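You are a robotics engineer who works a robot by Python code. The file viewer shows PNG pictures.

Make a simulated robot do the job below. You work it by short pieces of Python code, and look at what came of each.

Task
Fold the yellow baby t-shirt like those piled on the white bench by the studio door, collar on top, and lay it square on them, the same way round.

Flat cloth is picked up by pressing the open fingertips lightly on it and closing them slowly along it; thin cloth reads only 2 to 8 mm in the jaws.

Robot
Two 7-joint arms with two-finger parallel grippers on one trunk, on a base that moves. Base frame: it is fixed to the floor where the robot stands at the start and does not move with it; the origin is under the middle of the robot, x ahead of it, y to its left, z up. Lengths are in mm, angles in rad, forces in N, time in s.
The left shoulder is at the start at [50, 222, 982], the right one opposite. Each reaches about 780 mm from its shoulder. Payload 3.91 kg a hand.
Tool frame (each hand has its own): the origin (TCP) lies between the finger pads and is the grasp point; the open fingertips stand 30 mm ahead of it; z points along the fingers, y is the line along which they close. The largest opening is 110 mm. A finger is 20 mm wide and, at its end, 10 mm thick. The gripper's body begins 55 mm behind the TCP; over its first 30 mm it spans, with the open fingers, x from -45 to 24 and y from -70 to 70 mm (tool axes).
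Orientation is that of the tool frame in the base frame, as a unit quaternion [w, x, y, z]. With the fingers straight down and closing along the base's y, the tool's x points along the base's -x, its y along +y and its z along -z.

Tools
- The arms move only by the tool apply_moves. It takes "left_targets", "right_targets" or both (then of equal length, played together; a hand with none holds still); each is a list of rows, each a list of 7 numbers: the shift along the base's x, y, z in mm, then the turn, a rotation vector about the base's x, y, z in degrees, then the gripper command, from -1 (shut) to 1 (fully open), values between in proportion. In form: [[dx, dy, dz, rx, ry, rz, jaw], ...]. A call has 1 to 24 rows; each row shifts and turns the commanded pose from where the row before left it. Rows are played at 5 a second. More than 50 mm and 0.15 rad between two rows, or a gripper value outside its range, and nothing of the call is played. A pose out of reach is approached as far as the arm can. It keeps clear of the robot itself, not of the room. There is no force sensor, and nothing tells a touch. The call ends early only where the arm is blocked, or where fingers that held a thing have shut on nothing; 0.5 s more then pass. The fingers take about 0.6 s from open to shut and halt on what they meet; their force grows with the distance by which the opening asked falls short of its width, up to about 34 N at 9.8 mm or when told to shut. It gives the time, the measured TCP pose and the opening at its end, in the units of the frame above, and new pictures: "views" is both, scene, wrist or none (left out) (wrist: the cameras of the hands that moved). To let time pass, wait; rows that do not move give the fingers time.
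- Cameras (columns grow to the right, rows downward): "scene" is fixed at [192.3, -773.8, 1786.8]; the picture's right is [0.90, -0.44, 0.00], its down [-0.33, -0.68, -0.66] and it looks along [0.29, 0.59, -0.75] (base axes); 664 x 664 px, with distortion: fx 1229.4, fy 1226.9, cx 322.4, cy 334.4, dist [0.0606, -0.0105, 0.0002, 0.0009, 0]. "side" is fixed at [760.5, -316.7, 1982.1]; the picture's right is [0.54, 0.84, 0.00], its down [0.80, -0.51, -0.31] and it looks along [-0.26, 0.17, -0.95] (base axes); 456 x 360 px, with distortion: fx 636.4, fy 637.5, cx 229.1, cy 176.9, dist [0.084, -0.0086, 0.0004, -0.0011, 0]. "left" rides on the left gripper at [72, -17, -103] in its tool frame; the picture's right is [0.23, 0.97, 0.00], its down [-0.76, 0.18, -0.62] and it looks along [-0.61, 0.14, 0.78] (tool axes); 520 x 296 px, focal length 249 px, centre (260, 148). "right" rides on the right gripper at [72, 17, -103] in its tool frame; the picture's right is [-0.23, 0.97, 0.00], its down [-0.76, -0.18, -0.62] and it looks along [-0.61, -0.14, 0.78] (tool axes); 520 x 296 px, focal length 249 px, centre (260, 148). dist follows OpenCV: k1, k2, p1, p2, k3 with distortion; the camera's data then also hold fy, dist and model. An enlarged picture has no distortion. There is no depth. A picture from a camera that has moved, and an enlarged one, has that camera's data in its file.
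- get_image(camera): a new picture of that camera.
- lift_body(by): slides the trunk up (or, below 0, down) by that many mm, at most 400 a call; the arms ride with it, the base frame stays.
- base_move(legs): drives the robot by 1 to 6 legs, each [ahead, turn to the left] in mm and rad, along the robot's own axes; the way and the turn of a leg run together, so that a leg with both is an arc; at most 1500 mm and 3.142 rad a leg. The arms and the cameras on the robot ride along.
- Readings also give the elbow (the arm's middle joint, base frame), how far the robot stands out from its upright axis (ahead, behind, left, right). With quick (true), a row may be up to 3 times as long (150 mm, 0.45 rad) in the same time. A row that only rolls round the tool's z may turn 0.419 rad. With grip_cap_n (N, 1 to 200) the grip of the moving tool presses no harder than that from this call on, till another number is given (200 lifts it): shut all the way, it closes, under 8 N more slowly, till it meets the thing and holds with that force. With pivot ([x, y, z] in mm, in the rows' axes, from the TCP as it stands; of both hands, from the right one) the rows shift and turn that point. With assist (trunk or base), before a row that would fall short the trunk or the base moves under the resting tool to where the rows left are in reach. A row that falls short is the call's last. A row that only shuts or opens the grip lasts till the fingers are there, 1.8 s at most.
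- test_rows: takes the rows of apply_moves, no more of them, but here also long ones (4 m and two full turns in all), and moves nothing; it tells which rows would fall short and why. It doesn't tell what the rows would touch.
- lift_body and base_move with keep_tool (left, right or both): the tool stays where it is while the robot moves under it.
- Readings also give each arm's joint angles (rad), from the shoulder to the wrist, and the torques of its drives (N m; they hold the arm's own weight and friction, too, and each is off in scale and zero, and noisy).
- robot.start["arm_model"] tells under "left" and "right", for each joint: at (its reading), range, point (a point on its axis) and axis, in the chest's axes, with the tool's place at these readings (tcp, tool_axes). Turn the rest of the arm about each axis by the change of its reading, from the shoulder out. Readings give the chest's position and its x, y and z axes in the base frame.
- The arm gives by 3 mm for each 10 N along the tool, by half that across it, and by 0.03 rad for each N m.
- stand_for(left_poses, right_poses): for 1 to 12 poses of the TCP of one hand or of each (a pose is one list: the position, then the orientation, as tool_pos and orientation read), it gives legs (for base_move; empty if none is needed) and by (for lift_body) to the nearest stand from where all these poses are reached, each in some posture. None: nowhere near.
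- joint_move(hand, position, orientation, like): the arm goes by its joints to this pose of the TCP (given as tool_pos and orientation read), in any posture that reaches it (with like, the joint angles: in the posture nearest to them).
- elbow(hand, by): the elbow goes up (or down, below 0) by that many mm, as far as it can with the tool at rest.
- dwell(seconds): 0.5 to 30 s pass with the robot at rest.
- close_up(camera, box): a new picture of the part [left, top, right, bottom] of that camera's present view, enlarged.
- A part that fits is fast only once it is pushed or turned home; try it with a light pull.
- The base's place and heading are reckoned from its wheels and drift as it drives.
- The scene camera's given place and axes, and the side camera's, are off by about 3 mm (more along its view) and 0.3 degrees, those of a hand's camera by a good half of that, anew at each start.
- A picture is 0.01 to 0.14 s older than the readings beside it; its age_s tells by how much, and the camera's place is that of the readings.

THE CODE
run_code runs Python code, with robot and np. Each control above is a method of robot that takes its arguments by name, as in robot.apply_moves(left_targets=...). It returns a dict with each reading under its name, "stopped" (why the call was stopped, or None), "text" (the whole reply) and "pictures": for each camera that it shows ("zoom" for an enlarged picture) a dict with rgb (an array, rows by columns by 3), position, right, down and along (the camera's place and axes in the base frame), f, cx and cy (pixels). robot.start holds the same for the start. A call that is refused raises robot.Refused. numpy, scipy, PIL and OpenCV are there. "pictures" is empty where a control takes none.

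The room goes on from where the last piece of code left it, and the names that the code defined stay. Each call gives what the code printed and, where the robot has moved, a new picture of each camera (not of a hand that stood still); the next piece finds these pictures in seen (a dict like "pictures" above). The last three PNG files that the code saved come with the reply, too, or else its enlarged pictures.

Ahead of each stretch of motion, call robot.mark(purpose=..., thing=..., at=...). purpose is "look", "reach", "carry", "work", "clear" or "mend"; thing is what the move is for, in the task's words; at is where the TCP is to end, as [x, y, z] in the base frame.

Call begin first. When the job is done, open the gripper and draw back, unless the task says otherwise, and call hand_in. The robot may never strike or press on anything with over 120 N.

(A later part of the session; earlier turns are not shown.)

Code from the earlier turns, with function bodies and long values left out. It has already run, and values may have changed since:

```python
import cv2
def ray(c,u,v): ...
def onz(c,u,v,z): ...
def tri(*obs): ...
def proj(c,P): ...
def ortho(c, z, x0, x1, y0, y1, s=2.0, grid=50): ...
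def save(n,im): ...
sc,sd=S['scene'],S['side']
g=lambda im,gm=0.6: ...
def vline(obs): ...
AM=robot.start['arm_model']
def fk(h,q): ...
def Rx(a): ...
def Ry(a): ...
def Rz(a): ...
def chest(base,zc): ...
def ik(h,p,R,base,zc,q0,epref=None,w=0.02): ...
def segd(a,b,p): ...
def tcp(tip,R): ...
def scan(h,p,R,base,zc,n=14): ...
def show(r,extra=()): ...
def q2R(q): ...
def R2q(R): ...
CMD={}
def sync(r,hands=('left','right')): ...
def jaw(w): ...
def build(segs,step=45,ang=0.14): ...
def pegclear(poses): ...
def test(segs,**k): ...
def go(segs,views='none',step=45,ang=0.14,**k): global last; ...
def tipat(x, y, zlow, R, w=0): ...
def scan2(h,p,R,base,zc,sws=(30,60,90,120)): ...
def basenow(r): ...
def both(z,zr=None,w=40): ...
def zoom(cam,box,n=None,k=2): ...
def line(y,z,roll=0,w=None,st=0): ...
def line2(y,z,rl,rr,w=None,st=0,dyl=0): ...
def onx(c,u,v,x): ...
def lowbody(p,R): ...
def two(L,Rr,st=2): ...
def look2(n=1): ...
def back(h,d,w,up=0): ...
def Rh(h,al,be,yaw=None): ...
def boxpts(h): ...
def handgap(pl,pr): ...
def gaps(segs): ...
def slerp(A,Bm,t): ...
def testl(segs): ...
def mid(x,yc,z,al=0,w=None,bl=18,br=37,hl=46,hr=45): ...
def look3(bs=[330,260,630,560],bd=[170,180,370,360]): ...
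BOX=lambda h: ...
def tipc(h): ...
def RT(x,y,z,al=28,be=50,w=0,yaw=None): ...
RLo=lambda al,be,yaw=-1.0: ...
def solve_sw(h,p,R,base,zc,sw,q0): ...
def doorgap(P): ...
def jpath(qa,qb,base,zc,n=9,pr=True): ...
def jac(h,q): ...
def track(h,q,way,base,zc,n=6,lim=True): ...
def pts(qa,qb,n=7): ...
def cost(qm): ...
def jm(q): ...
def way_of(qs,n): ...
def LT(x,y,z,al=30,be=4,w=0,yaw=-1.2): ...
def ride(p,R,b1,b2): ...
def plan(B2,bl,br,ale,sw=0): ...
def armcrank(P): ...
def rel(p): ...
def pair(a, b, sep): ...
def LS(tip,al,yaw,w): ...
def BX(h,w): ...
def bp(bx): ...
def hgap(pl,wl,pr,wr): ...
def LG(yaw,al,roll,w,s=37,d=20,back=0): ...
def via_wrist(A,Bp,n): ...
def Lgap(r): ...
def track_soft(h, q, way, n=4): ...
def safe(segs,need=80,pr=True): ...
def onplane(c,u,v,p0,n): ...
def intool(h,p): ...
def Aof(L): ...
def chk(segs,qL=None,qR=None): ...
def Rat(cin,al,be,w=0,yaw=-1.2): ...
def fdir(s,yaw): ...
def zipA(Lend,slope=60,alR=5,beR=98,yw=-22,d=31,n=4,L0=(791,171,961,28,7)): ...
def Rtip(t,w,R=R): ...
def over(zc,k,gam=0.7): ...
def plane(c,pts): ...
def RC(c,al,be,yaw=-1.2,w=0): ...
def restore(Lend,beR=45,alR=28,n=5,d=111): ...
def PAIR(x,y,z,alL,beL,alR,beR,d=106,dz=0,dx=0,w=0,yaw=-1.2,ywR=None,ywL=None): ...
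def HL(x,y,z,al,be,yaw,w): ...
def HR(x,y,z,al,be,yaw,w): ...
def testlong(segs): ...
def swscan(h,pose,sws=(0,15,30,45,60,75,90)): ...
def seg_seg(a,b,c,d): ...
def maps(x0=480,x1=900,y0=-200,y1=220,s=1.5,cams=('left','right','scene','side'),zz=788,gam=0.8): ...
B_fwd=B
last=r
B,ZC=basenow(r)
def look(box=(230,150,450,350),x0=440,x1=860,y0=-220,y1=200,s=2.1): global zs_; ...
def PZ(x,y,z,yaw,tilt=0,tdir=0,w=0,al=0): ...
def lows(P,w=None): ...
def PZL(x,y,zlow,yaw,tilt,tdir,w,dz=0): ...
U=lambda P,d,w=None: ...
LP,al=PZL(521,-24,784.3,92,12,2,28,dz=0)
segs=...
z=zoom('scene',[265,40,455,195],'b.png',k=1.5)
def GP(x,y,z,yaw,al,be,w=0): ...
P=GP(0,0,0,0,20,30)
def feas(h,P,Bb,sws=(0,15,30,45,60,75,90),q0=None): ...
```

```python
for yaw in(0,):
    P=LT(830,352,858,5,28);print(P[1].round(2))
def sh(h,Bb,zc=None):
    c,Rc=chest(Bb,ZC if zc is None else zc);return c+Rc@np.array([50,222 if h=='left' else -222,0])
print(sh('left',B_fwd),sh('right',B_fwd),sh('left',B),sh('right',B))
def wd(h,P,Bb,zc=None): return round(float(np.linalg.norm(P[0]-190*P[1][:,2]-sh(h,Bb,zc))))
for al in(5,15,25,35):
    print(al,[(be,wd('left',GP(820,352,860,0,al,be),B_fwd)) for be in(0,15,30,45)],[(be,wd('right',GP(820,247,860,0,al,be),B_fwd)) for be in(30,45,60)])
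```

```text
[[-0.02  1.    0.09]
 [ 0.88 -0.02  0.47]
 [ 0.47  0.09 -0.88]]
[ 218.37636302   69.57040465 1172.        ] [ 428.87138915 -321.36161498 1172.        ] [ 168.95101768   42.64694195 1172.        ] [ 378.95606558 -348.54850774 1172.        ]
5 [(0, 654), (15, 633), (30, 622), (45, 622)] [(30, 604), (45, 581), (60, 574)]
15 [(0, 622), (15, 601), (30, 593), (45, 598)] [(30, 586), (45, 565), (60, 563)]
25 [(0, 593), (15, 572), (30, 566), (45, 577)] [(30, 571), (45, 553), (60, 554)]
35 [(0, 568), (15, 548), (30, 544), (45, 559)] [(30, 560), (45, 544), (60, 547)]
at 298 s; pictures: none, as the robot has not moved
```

```python
def GL(x,y,zlow,yaw,be,w,dz=0,al=None):
    """contact line's middle at x,y; yaw-side finger dz above the other; lower one at zlow"""
    d=np.array([np.cos(np.radians(yaw)),np.sin(np.radians(yaw))])
    if al is None: al=np.degrees(np.arcsin(np.clip(dz/max(w+4,10),-1,1)))
    p,R,_=GP(0,0,0,yaw,al,be,w);t=p+30*R[:,2]
    s=-1 if R[2,0]>0 else 1
    c=t+(s*9*R[:,0] if abs(be)>2 else 0)
    zl=min(o[2] for o in lows((p,R,w)))
    return (p+np.array([x-c[0],y-c[1],zlow-zl]),R,w)
L0=(CMD['left'][0]+[0,0,-4],CMD['left'][1],22);L1=U(L0,[6,4,45])
LH=GL(775.5,12.5,781.0,53,-30,44,dz=-3);RH=GL(791,-103,780.8,10,42,38,dz=-3)
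print(lows(LH),lows(RH))
seq=[({'left':L0},1),({'left':L1},1),({'left':GP(640,10,860,72,0,-22,36),'right':GP(770,-120,850,-30,0,34,36)},1),({'left':U(LH,[-4,0,30]),'right':U(RH,[-4,0,30])},1),({'left':LH,'right':RH},1),
({'left':GP(725,2,858,38,0,-24),'right':GP(735,-104,858,11,0,42)},1),
({'left':GP(640,-10,897,10,0,-14),'right':GP(655,-116,897,12,0,42)},1),
({'left':GP(565,-20,868,-15,-4,-4),'right':GP(588,-126,868,13,-4,42)},1),
({'left':GP(508,-28,808,-30,-8,4),'right':GP(535,-132,808,14,-8,42)},1),
({'left':GP(485,-20,790,-15,3,15,50),'right':GP(515,-130,790,14,3,44,50)},1)]
chk(seq);
```

```text
[[762.3, -5.0, 784.3], [793.5, 36.4, 781.0]] [[772.3, -106.3, 784.1], [817.5, -98.3, 780.8]]
L [ 1.12  0.26 -1.73  2.    0.85 -1.46  1.34] el [ 372.  219. 1042.] door (121, 214) m 0 | R [ 1.23  0.82 -1.55  1.93 -2.32  1.35  1.38] crank 153 peg 34 m 0 low 913.8 hg (196, 89)
L [ 1.2   0.27 -1.65  2.05  0.97 -1.53  1.34] el [ 379.  224. 1064.] door (111, 204) m 0 | R [ 1.23  0.82 -1.55  1.93 -2.32  1.35  1.38] crank 153 peg 34 m 0 low 913.8 hg (181, 76)
L [ 1.29  0.36 -1.6   1.74  1.06 -1.18  0.64] el [ 369.  249. 1092.] door (100, 195) m 0 | R [ 1.25  1.05 -1.64  1.88 -2.11  0.74  0.47] crank 142 peg 21 m 0 low 895.3 hg (130, 101)
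L [ 1.2  -0.   -1.47  0.8   1.5  -0.92 -0.42] el [ 424.  156. 1067.] door (160, 221) m 0 | R [ 1.14  0.85 -1.53  1.27 -1.    0.86 -1.19] crank 129 peg 43 m 0 low 846.6 hg (69, 104)
L [ 1.16 -0.07 -1.46  0.64  1.53 -0.88 -0.53] el [ 427.  134. 1055.] door (182, 237) m 0 | R [ 1.08  0.8  -1.52  1.16 -0.97  0.85 -1.28] crank 148 peg 73 m 0 low 816.6 hg (69, 104)
L [ 1.3   0.14 -1.52  1.14  1.49 -1.09 -0.44] el [ 411.  197. 1093.] door (122, 196) m 0 | R [ 1.22  1.04 -1.61  1.66 -1.17  0.72 -0.97] crank 130 peg 28 m 0 low 891.1 hg (84, 111)
L [ 1.41  0.22 -1.55  1.44  1.57 -1.34 -0.68] el [ 404.  220. 1125.] door (103, 188) m 0 | R [ 1.31  1.2  -1.67  2.05 -1.39  0.67 -0.65] crank 180 peg 82 m 0 low 930.1 hg (89, 103)
L [ 1.42  0.2  -1.68  1.65  1.51 -1.45 -0.87] el [ 407.  216. 1126.] door (106, 189) m 0 | R [ 1.24  1.23 -1.75  2.2  -1.56  0.58 -0.49] crank 226 peg 141 m 0 low 896.0 hg (84, 63)
L [ 1.37  0.13 -1.87  1.78  1.33 -1.46 -0.88] el [ 415.  197. 1106.] door (121, 199) m 0 | R [ 1.09  1.15 -1.85  2.19 -1.77  0.44 -0.39] crank 273 peg 183 m 0 low 830.9 hg (77, 33)
L [ 1.33  0.13 -1.98  1.98  1.02 -1.5  -0.34] el [ 411.  198. 1093.] door (122, 201) m 0 | R [ 0.82  1.16 -1.74  2.26 -2.49  0.4   0.03] crank 325 peg 243 m 0 low 816.1 hg (74, 36)
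at 298 s; pictures: none, as the robot has not moved
```

```python
robot.mark(purpose='reach',thing='hem corners of the yellow t-shirt',at=[765,15,845])
segs=[({'left':U(L0,[0,0,0],0)},1),({'left':L0},3),({'left':L1},3),({'left':GP(640,-4,858,74,0,-22,36),'right':GP(752,-122,838,-32,0,36,36)},6),({'left':U(LH,[-6,0,36]),'right':U(RH,[-8,-4,34])},7)]
chk(segs[2:])
ok=safe(segs)
```

```text
L [ 1.2   0.27 -1.65  2.05  0.97 -1.53  1.34] el [ 379.  224. 1064.] door (111, 204) m 0 | R [ 1.23  0.82 -1.55  1.93 -2.32  1.35  1.38] crank 153 peg 34 m 0 low 913.8 hg (181, 76)
L [ 1.28  0.32 -1.6   1.74  1.03 -1.2   0.72] el [ 377.  240. 1089.] door (101, 196) m 0 | R [ 1.2   1.06 -1.67  1.95 -2.29  0.71  0.65] crank 167 peg 48 m 0 low 880.3 hg (107, 77)
L [ 1.21  0.01 -1.48  0.84  1.5  -0.92 -0.39] el [ 423.  161. 1070.] door (155, 217) m 0 | R [ 1.2   0.88 -1.63  1.31 -0.94  0.82 -1.2 ] crank 130 peg 39 m 0 low 850.6 hg (73, 108)
door [(121, 214), (121, 214), (111, 204), (101, 196), (155, 217)] j6 [-1.46, -1.46, -1.53, -1.2, -0.92] miss 0 every row is in reach peg {'left': 153, 'right': 34}
at 298 s; pictures: scene, side
```

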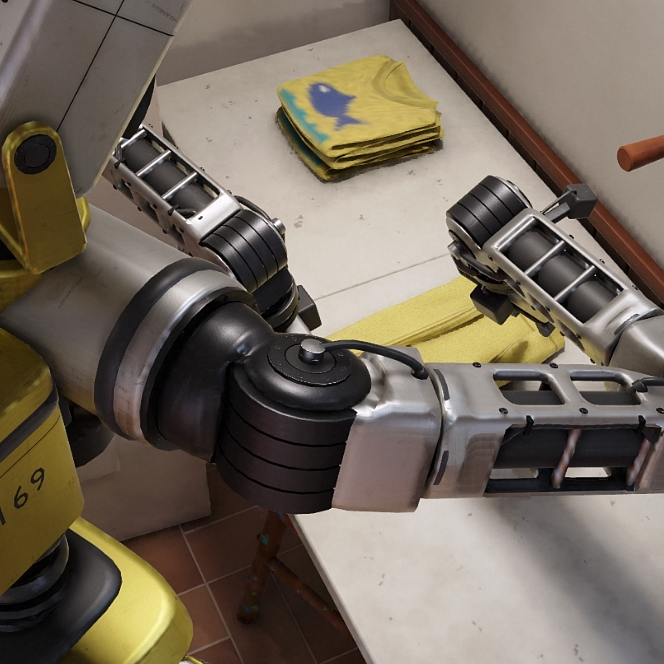

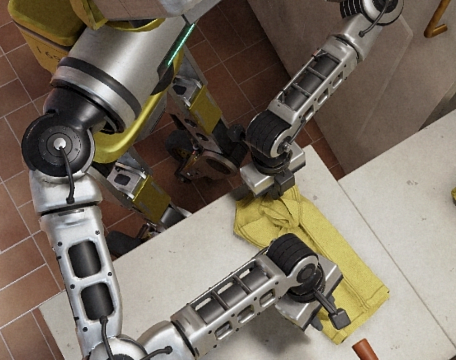

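```python
segs=segs[1:]
r=go(segs,views='wrist')
pl=r['pictures']['left'];pr=r['pictures']['right']
save('b.png',cv2.resize(np.vstack([g(pr['rgb'],0.8),g(pl['rgb'],0.7)]),None,fx=1.7,fy=1.7,interpolation=cv2.INTER_CUBIC))
save('c.png',np.hstack([g(ortho(pl,783,720,840,-40,70,s=4.5,grid=20),0.7),g(ortho(pr,783,720,840,-160,-50,s=4.5,grid=20),0.8)]))
look()
```

```text
t 302.1 stopped None
  left [765.0, 18.1, 849.7] err [ 0.1 -0.3  0.4] rot [ 0.  -0.   0.2] w 44.5 elbow [422.0, 160.0, 1066.0] tq [9.88, -0.88, 2.78, 1.64, 0.09, 0.41, 0.04]
  right [787.1, -121.5, 844.9] err [-0.2 -1.7 -0. ] rot [-0.1 -0.   0. ] w 37.8 elbow [645.0, -452.0, 1086.0] tq [12.97, 1.36, 6.48, 1.0, 0.58, -0.2, -0.04]
at 302 s; pictures: scene, right, left, side, b.png, c.png, a.png
```

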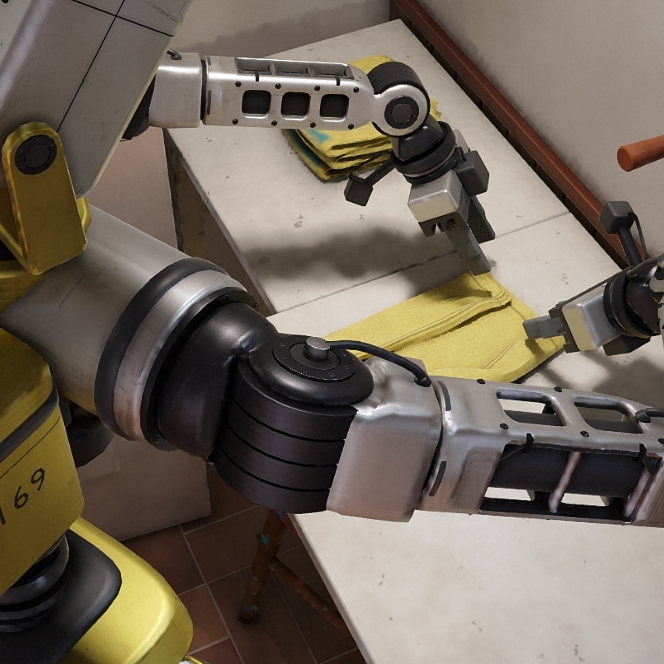

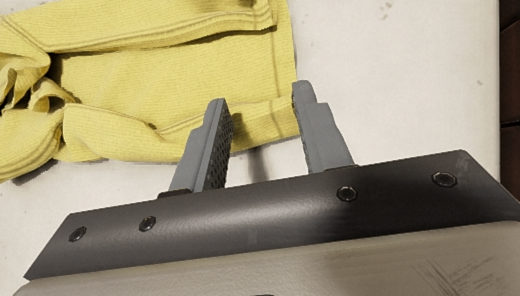

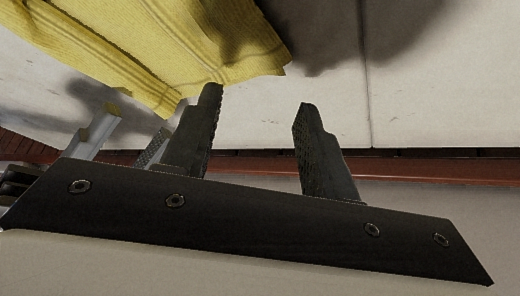

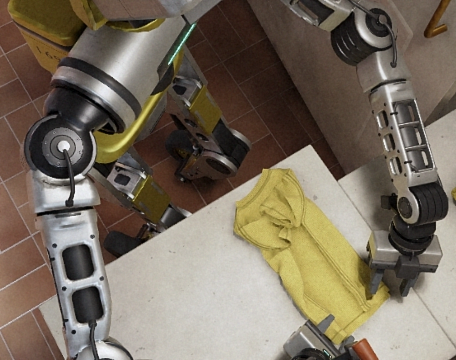

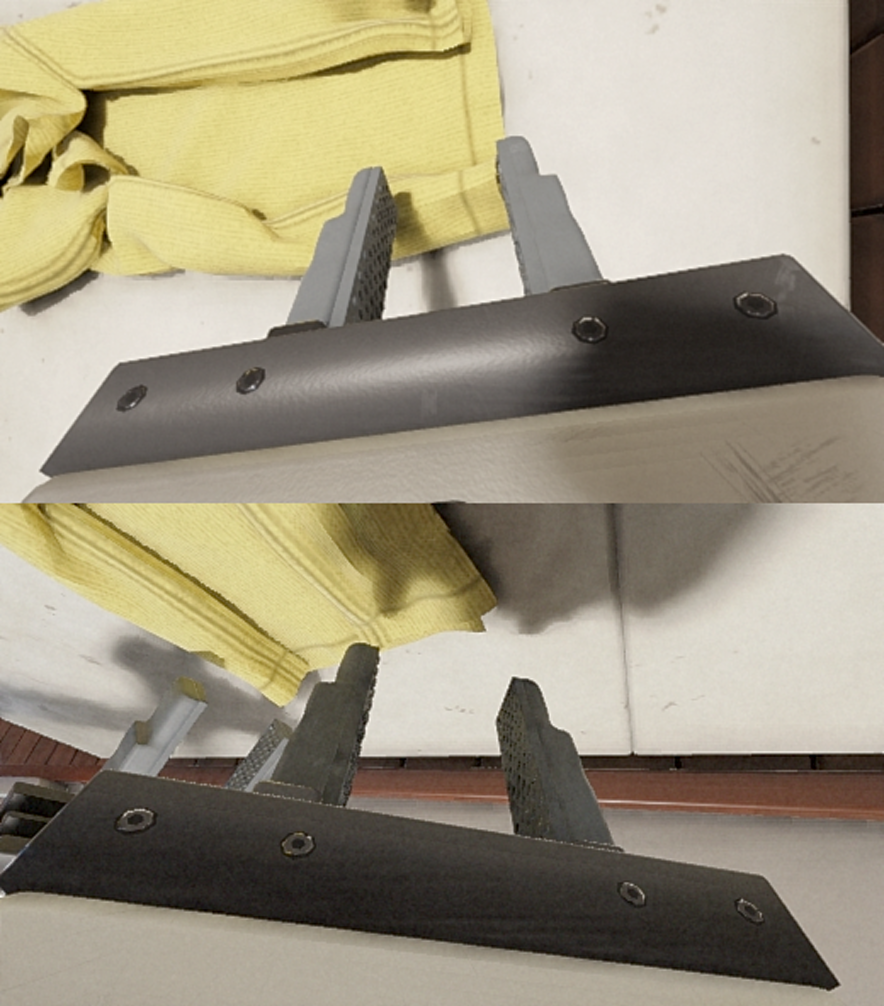

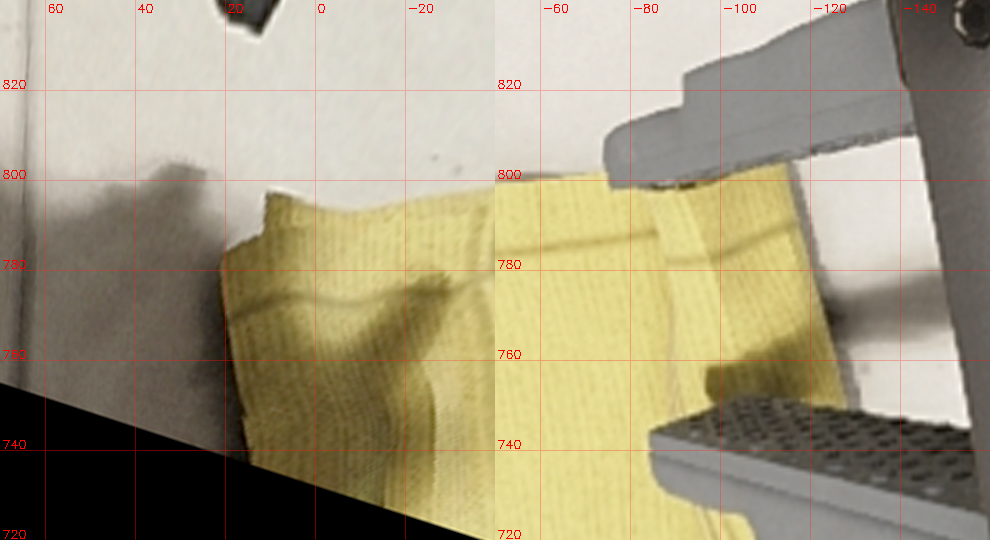

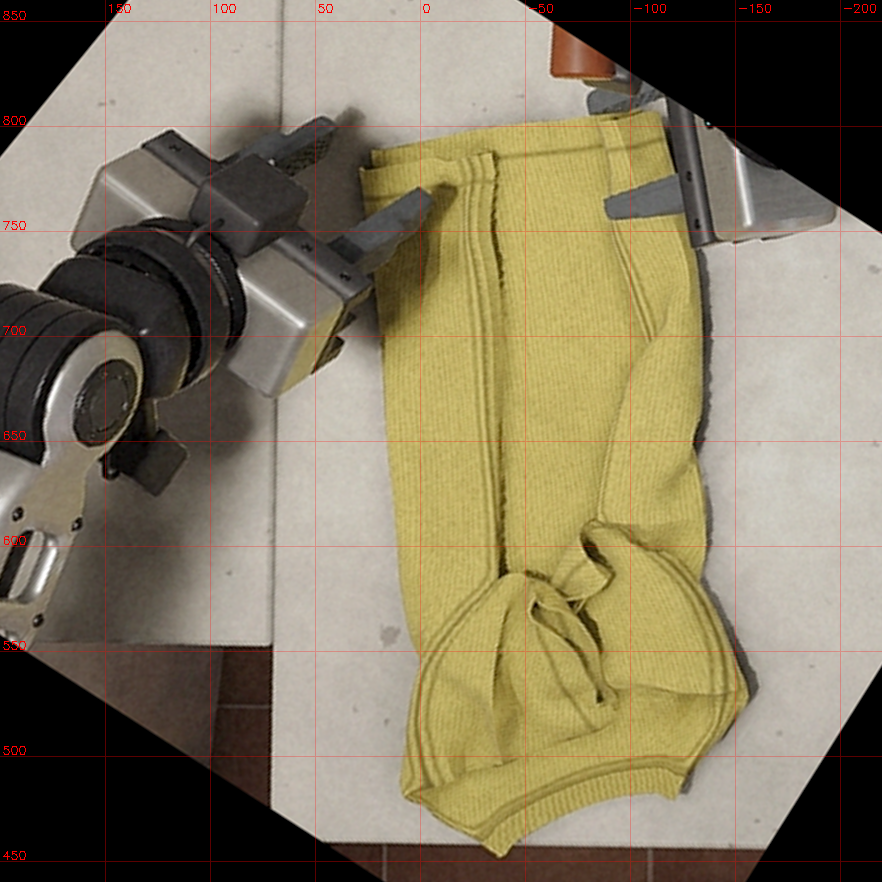

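```python
LH=GL(777,11,780.8,53,-30,44,dz=-3);RH=GL(790.5,-102,780.7,10,42,39,dz=-3)
cl={'left':U(LH,[0,0,0],0),'right':U(RH,[0,0,0],0)}
segs=[({'left':U(LH,[0,0,10]),'right':U(RH,[0,0,10])},3),({'left':LH,'right':RH},3),({'left':LH,'right':RH},1),(cl,8),(cl,1),({'left':U(LH,[-14,-2,24],0),'right':U(RH,[-16,-2,24],0)},3)]
chk([segs[1],segs[-1]])
if safe(segs):
    r=go(segs,views='wrist')
    pl=r['pictures']['left'];pr=r['pictures']['right']
    save('b.png',cv2.resize(np.vstack([g(pr['rgb'],0.8),g(pl['rgb'],0.7)]),None,fx=1.7,fy=1.7,interpolation=cv2.INTER_CUBIC))
    z=zoom('scene',[410,230,590,390],'c.png',k=1.4)
    look()
```

```text
L [ 1.14 -0.09 -1.42  0.63  1.5  -0.89 -0.54] el [ 428.  130. 1053.] door (186, 240) m 0 | R [ 1.07  0.8  -1.5   1.17 -0.99  0.85 -1.27] crank 148 peg 73 m 0 low 816.6 hg (67, 102)
L [ 1.18  0.02 -1.46  0.87  1.45 -0.91 -0.37] el [ 418.  162. 1059.] door (155, 219) m 0 | R [ 1.11  0.88 -1.52  1.33 -1.03  0.82 -1.16] crank 133 peg 50 m 0 low 840.6 hg (78, 106)
door [(180, 236), (186, 240), (186, 240), (186, 240), (186, 240), (155, 219)] j6 [-0.9, -0.89, -0.89, -0.89, -0.89, -0.91] miss 0 every row is in reach peg {'left': 156, 'right': 47}
t 318.7 stopped None
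  left [757.9, 14.4, 837.5] err [-0.5 -0.5  0.4] rot [ 0.1 -0.2  0. ] w 3.2 elbow [418.0, 164.0, 1063.0] tq [9.72, -0.91, 3.31, 1.13, 0.2, 0.37, -0.05]
  right [777.8, -118.8, 835.2] err [-1.  -2.   0.4] rot [-0.1 -0.2 -0.1] w 3.5 elbow [643.0, -454.0, 1081.9] tq [12.22, 1.61, 6.45, 0.63, 0.58, -0.21, -0.06]
at 319 s; pictures: scene, right, left, side, b.png, c.png, a.png
```

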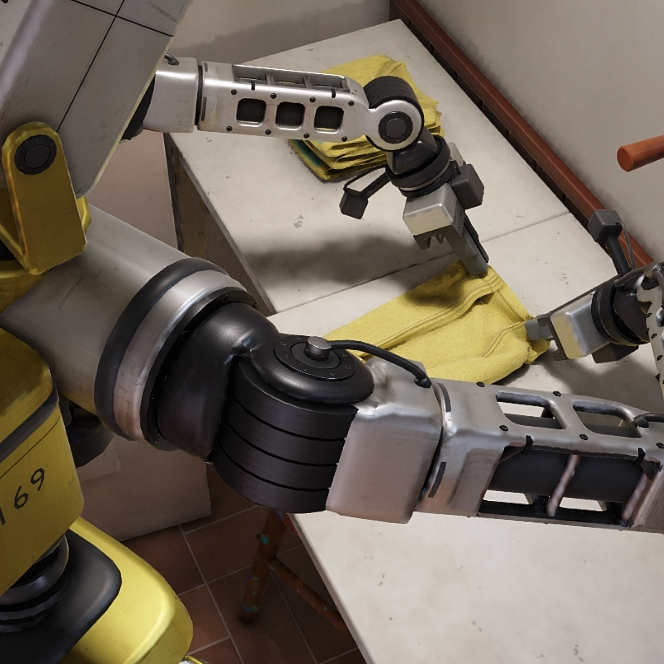

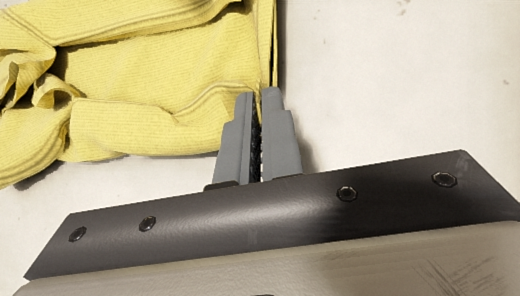

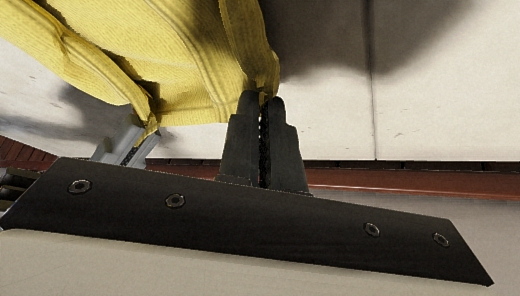

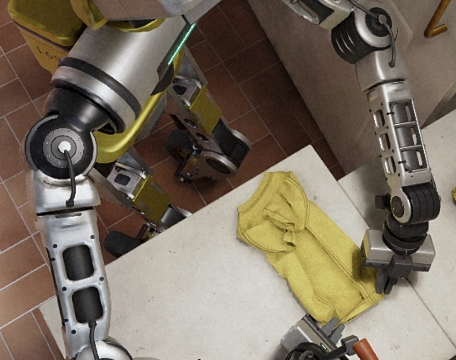

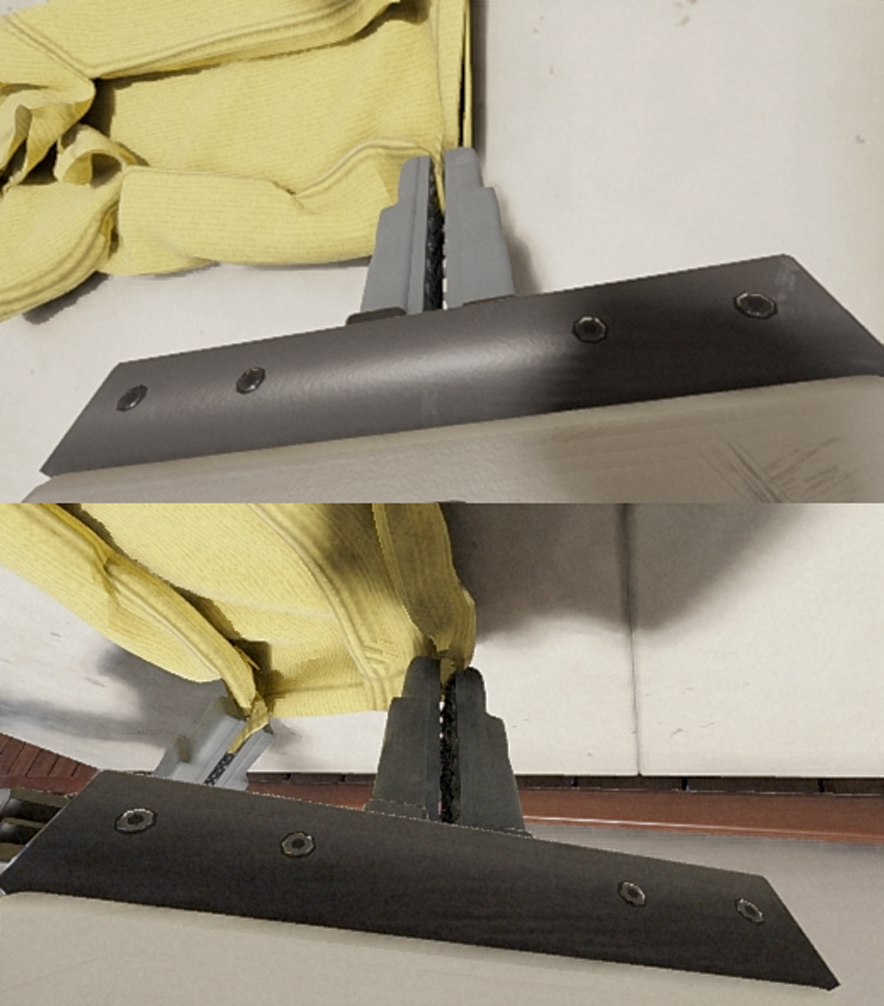

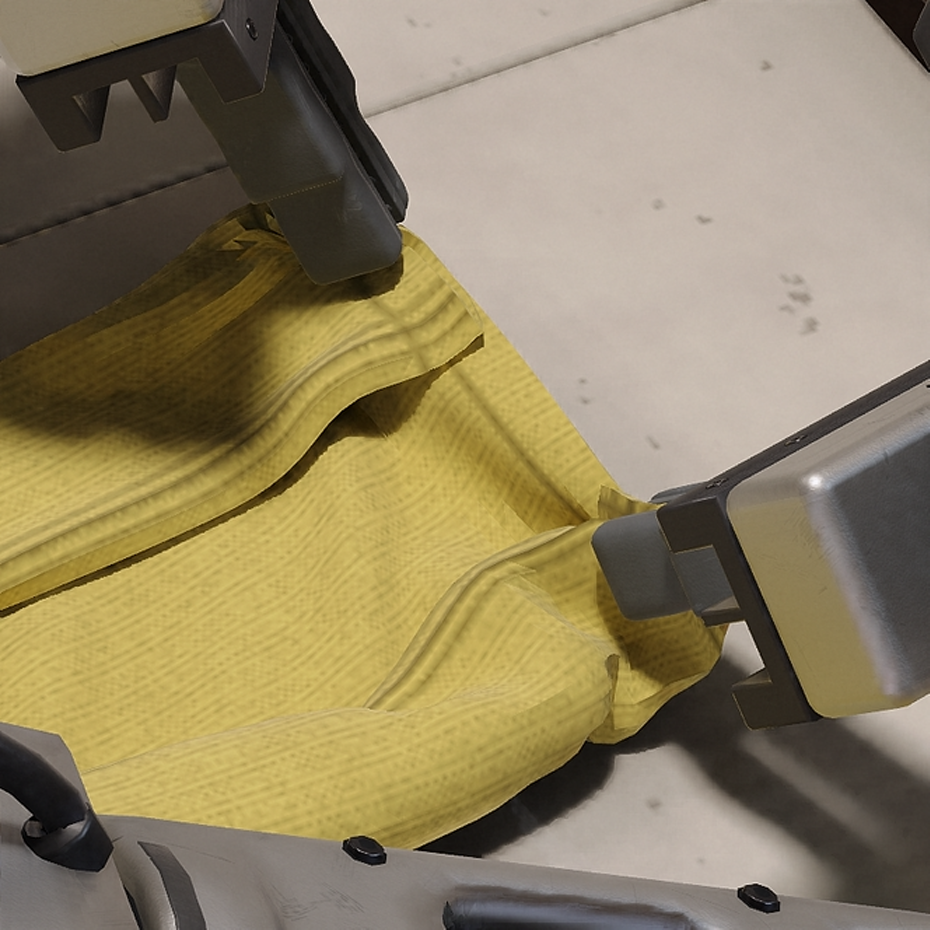

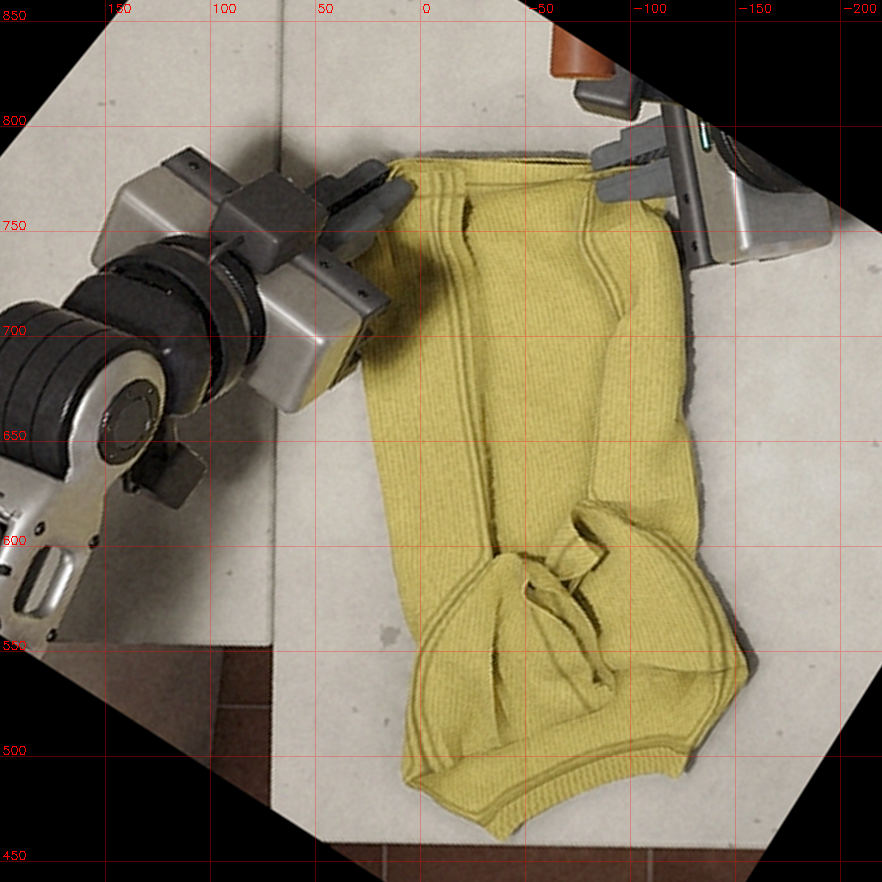

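```python
robot.mark(purpose='work',thing='hem of the yellow t-shirt, folded up to the shoulders',at=[502,-22,838])
print(tipc('left'),tipc('right'))
segs=[({'left':GP(722,2,866,38,-2,-24),'right':GP(730,-102,866,10,-3,42)},4),
({'left':GP(646,-8,906,12,-3,-15),'right':GP(660,-111,906,11,-3,42)},5),
({'left':GP(566,-17,874,-12,-5,-6),'right':GP(586,-119,874,12,-5,41)},5),
({'left':GP(502,-22,810,-28,-10,2),'right':GP(524,-124,812,13,-8,40)},6)]
chk(segs)
if safe(segs):
    r=go(segs,views='wrist')
    pl=r['pictures']['left'];pr=r['pictures']['right']
    save('b.png',cv2.resize(np.vstack([g(pr['rgb'],0.8),g(pl['rgb'],0.7)]),None,fx=1.7,fy=1.7,interpolation=cv2.INTER_CUBIC))
    look()
```

```text
[769.39400824   4.53393235 811.2       ] [773.75235702 -97.34034834 812.6       ]
L [ 1.3   0.14 -1.5   1.13  1.53 -1.12 -0.45] el [ 412.  198. 1095.] door (122, 195) m 0 | R [ 1.21  1.03 -1.56  1.67 -1.17  0.77 -0.91] crank 125 peg 22 m 0 low 895.3 hg (82, 111)
L [ 1.41  0.2  -1.52  1.37  1.62 -1.39 -0.7 ] el [ 408.  215. 1125.] door (106, 188) m 0 | R [ 1.29  1.18 -1.6   2.01 -1.33  0.73 -0.63] crank 169 peg 70 m 0 low 935.3 hg (87, 103)
L [ 1.41  0.22 -1.64  1.63  1.54 -1.47 -0.85] el [ 403.  220. 1123.] door (103, 189) m 0 | R [ 1.23  1.2  -1.71  2.21 -1.6   0.62 -0.4 ] crank 222 peg 138 m 0 low 902.3 hg (81, 62)
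L [ 1.35  0.16 -1.84  1.77  1.37 -1.49 -0.89] el [ 410.  204. 1101.] door (116, 197) m 0 | R [ 1.06  1.12 -1.81  2.23 -1.94  0.51 -0.18] crank 276 peg 187 m 0 low 838.0 hg (74, 24)
door [(122, 195), (106, 188), (103, 189), (116, 197)] j6 [-1.12, -1.39, -1.47, -1.49] miss 0 every row is in reach peg {'left': 146, 'right': 20}
t 323.4 stopped None
  left [506.1, -26.4, 840.0] err [-0.  -1.   0.5] rot [ 0.2 -0.  -0.3] w 3.0 elbow [410.0, 203.0, 1100.0] tq [7.29, 0.22, 3.62, 0.52, 0.16, -0.21, -0.17]
  right [530.7, -143.5, 835.0] err [-0.8 -1.4  0.2] rot [ 0.1 -0.2 -0.2] w 3.5 elbow [612.0, -519.0, 1097.0] tq [7.73, 2.47, 4.3, 3.06, 0.23, -0.64, -0.05]
at 325 s; pictures: scene, right, left, side, b.png, a.png
```

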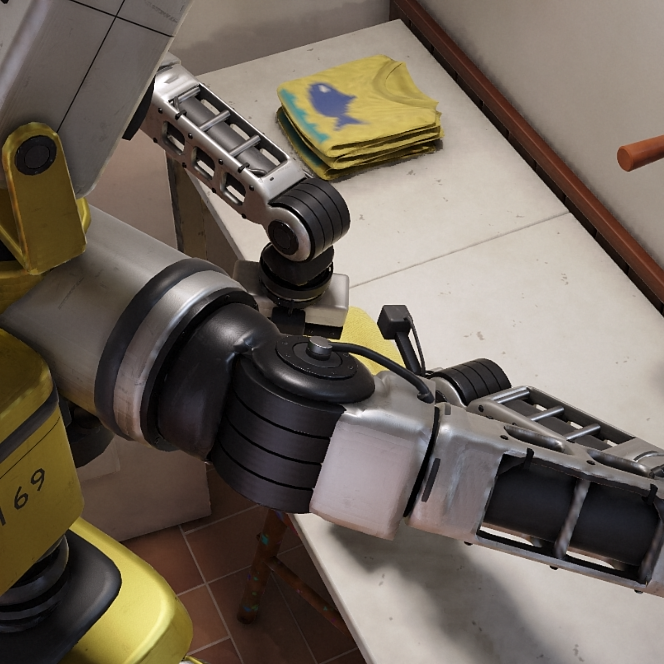

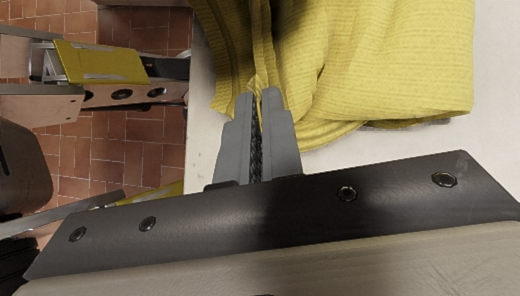

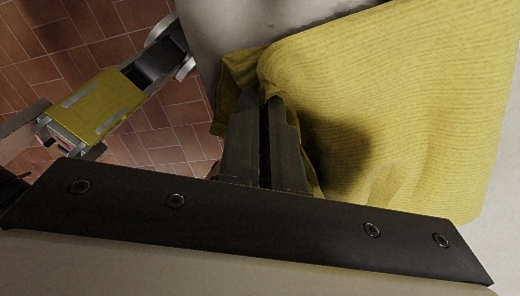

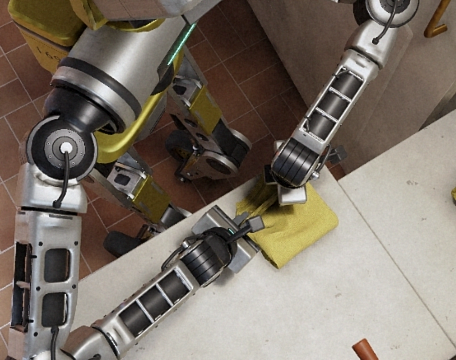

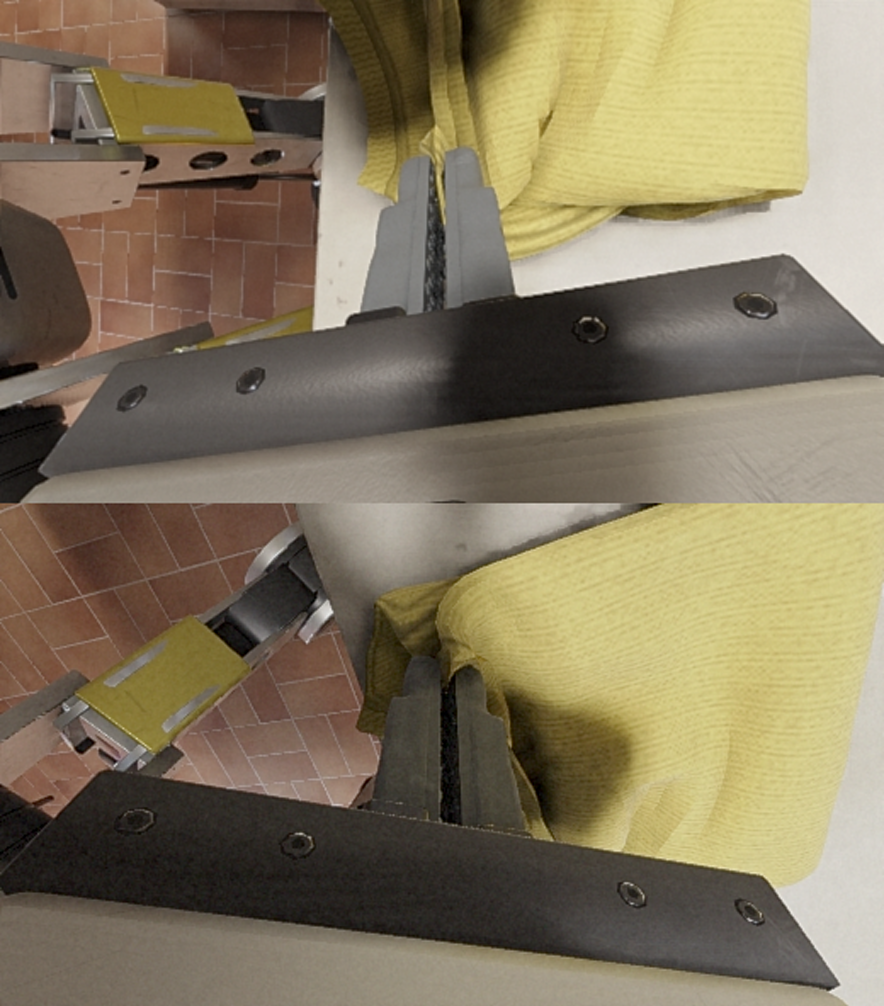

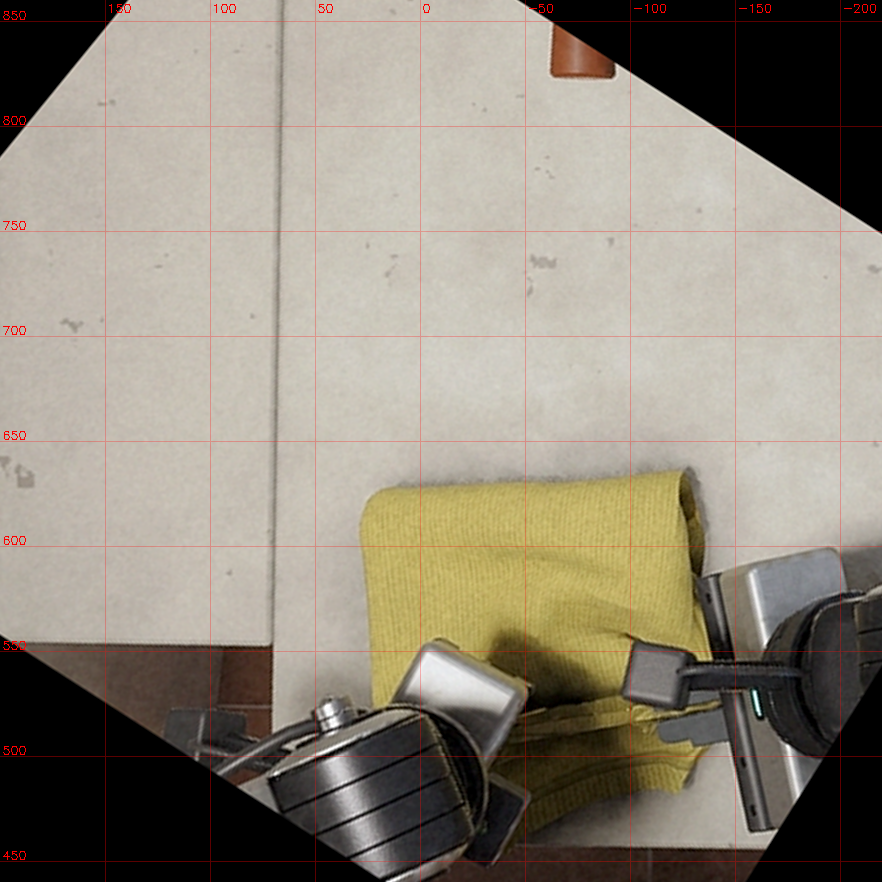

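```python
zl=zoom('left',[150,0,400,142]);zr=zoom('right',[150,0,450,170])
save('c.png',np.hstack([g(ortho(zl,784,440,580,-70,50,s=4.5,grid=20),0.6),g(ortho(zr,784,440,580,-180,-60,s=4.5,grid=20),0.7)]))
save('b.png',cv2.resize(np.vstack([g(zr['rgb'],0.7),g(zl['rgb'],0.6)]),None,fx=1.7,fy=1.7,interpolation=cv2.INTER_CUBIC))
z=zoom('side',[225,170,345,280]);save('a.png',cv2.resize(g(z['rgb'],0.75),None,fx=2,fy=2,interpolation=cv2.INTER_CUBIC))
```

```text
at 326 s; pictures: c.png, b.png, a.png
```

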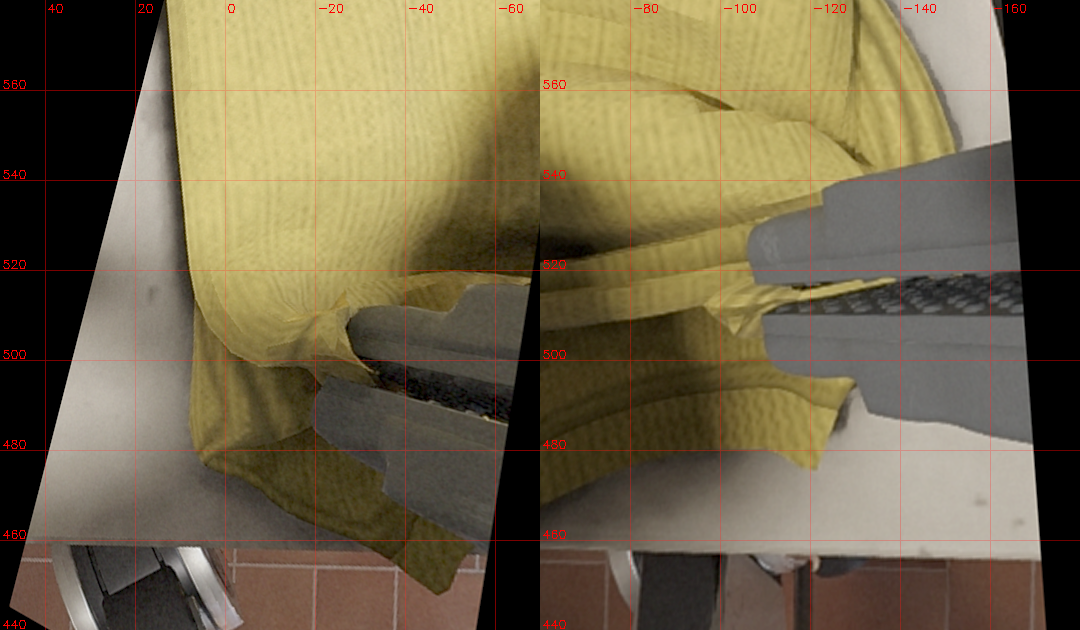

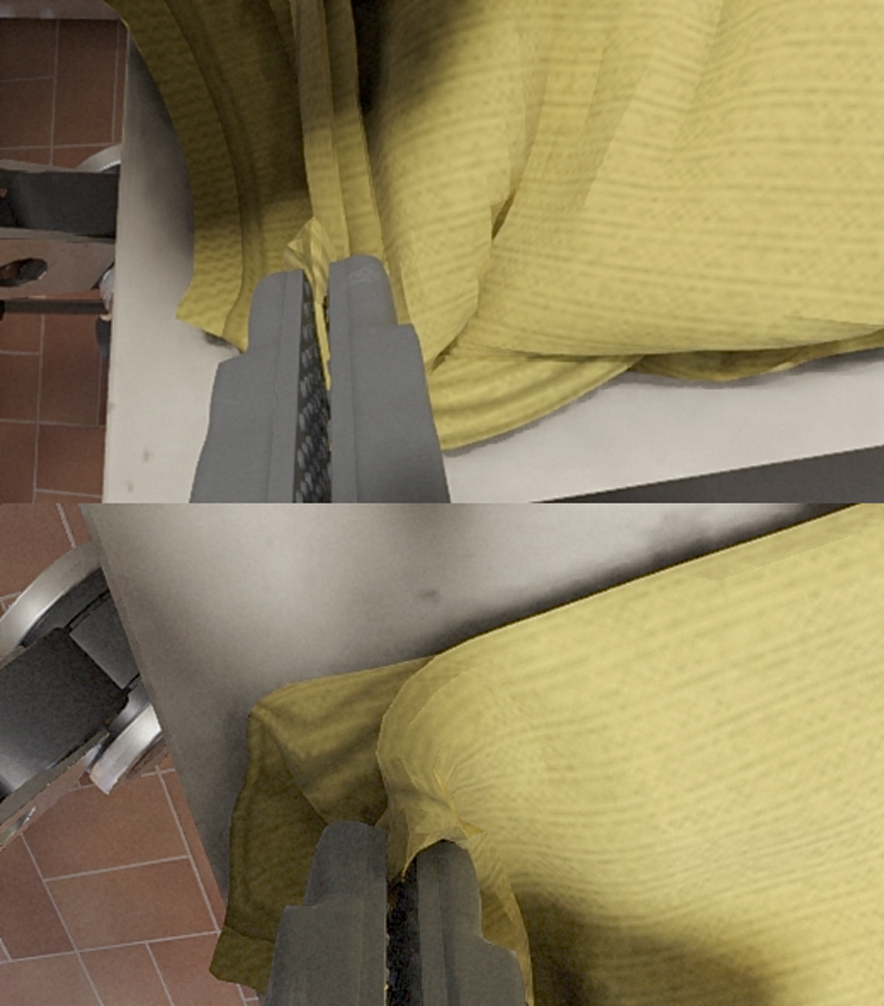

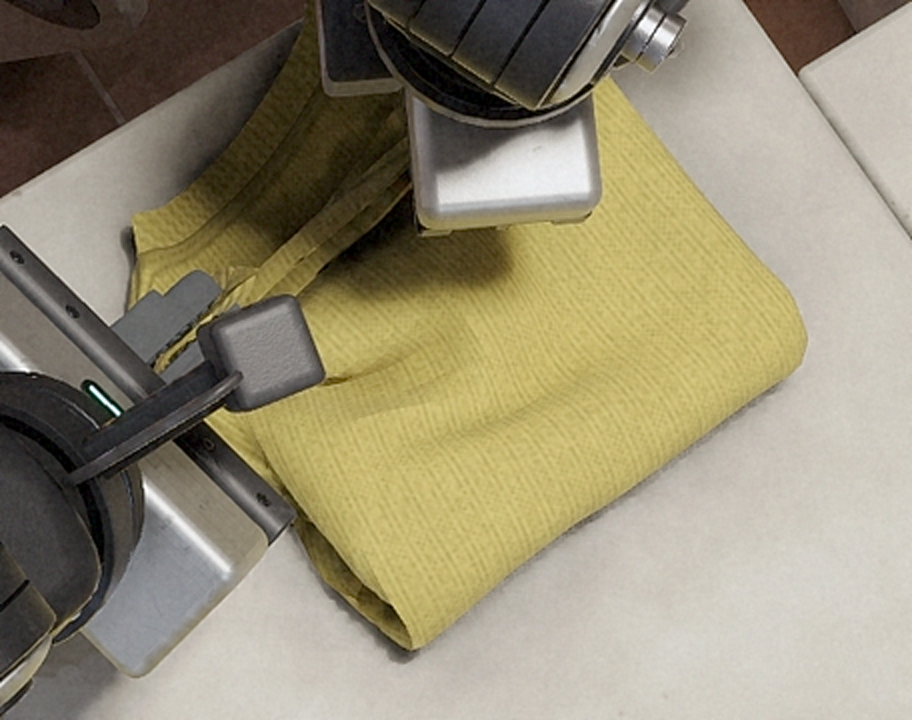

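```python
robot.mark(purpose='clear',thing='hem of the yellow t-shirt',at=[487,-15,860])
LS=GL(488,-17,780.3,0,15,50,dz=6);RS=GL(518,-126,780.3,25,38,50,dz=6)
print(lows(LS),lows(RS))
segs=[({'left':GP(498,-21,805,-28,-10,2),'right':GP(521,-125,808,13,-8,40)},2),
({'left':GP(495,-19,805,-28,-10,2,20),'right':GP(518,-126,808,13,-8,40,20)},3),
({'left':GP(476,-10,803,-26,-6,4,24),'right':GP(499,-129,806,15,-4,39,24)},4),
({'left':GP(472,-9,826,-18,-2,8,34),'right':GP(497,-130,828,19,0,38,34)},2),
({'left':U(LS,[-4,0,52]),'right':U(RS,[-4,-3,48])},3)]
chk(segs+[({'left':LS,'right':RS},1)]);ok=safe(segs)
```

```text
[[455.2, -17.0, 780.3], [512.8, -17.0, 786.8]] [[488.3, -139.9, 780.3], [540.5, -115.5, 786.8]]
L [ 1.33  0.17 -1.84  1.78  1.35 -1.48 -0.89] el [ 407.  206. 1097.] door (115, 197) m 0 | R [ 1.05  1.12 -1.82  2.23 -1.97  0.5  -0.16] crank 280 peg 191 m 0 low 834.0 hg (76, 26)
L [ 1.33  0.18 -1.84  1.8   1.35 -1.48 -0.88] el [ 405.  208. 1097.] door (114, 196) m 0 | R [ 1.05  1.12 -1.82  2.24 -1.99  0.5  -0.14] crank 283 peg 194 m 0 low 834.0 hg (74, 29)
L [ 1.33  0.26 -1.88  1.95  1.24 -1.45 -0.76] el [ 391.  227. 1097.] door (103, 193) m 0 | R [ 0.97  1.12 -1.8   2.31 -2.24  0.55 -0.  ] crank 305 peg 222 m 0 low 838.7 hg (84, 41)
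L [ 1.37  0.27 -1.85  2.05  1.19 -1.51 -0.53] el [ 391.  230. 1107.] door (100, 191) m 0 | R [ 1.03  1.14 -1.79  2.39 -2.24  0.62 -0.04] crank 304 peg 230 m 0 low 867.3 hg (84, 39)
L [ 1.36  0.19 -1.85  2.07  1.09 -1.65 -0.11] el [ 405.  213. 1105.] door (110, 194) m 0 | R [ 1.09  1.13 -1.8   2.38 -2.21  0.62 -0.19] crank 293 peg 225 m 0 low 868.6 hg (79, 25)
L [ 1.28  0.17 -1.94  1.96  0.98 -1.56 -0.13] el [ 401.  205. 1079.] door (118, 202) m 0 | R [ 0.99  1.06 -1.83  2.24 -2.3   0.53 -0.2 ] crank 299 peg 225 m 0 low 820.6 hg (75, 22)
door [(115, 197), (114, 196), (103, 193), (100, 191), (110, 194)] j6 [-1.48, -1.48, -1.45, -1.51, -1.65] miss 0 every row is in reach peg {'left': 214, 'right': 189}
at 326 s; pictures: scene, side
```

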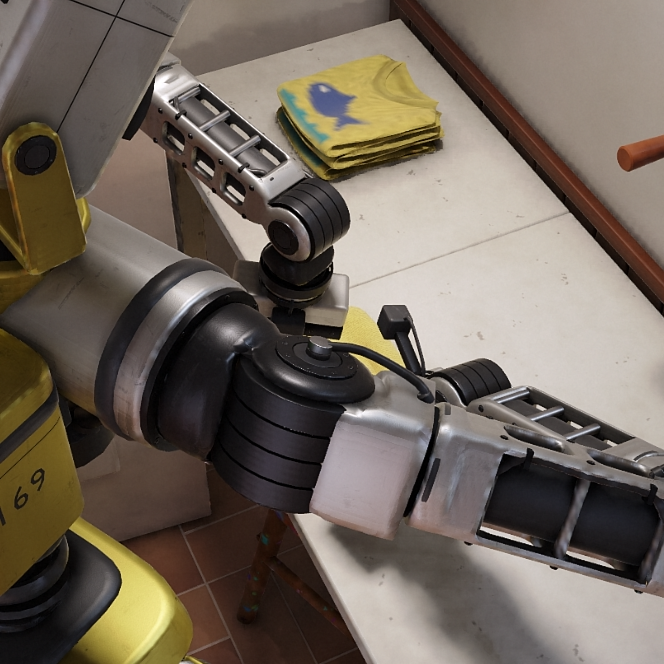

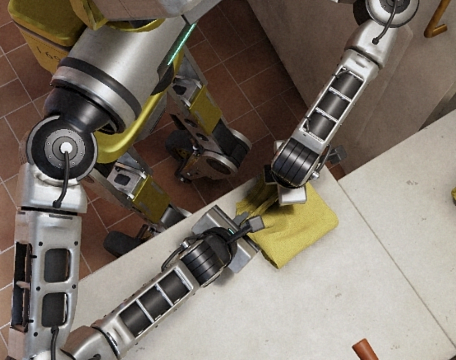

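```python
segs[-1]=({'left':U(LS,[-4,2,48]),'right':U(RS,[-2,-3,44])},3)
r=go(segs,views='wrist')
zl=zoom('left',[110,0,410,170]);zr=zoom('right',[110,0,410,170])
save('c.png',np.hstack([g(ortho(zl,784,440,580,-70,50,s=4.5,grid=20),0.6),g(ortho(zr,784,440,580,-180,-60,s=4.5,grid=20),0.7)]))
save('b.png',cv2.resize(np.vstack([g(zr['rgb'],0.7),g(zl['rgb'],0.6)]),None,fx=1.7,fy=1.7,interpolation=cv2.INTER_CUBIC))
z=zoom('side',[225,170,345,280]);save('a.png',g(ortho(z,785,440,660,-190,60,s=3.6,grid=20),0.75))
```

```text
t 329.9 stopped None
  left [480.1, -14.8, 864.6] err [-0.4 -0.7  1.5] rot [-0.2 -0.3 -0.1] w 50.5 elbow [403.0, 214.0, 1102.0] tq [6.43, -0.52, 3.67, 0.94, -0.03, -0.35, -0.05]
  right [518.2, -142.3, 857.6] err [ 0.3 -1.6  0.6] rot [-0.1  0.   0.2] w 50.5 elbow [614.0, -520.0, 1103.0] tq [6.3, 1.0, 4.43, 3.27, -0.02, -0.7, 0.03]
at 330 s; pictures: scene, right, left, side, c.png, b.png, a.png
```

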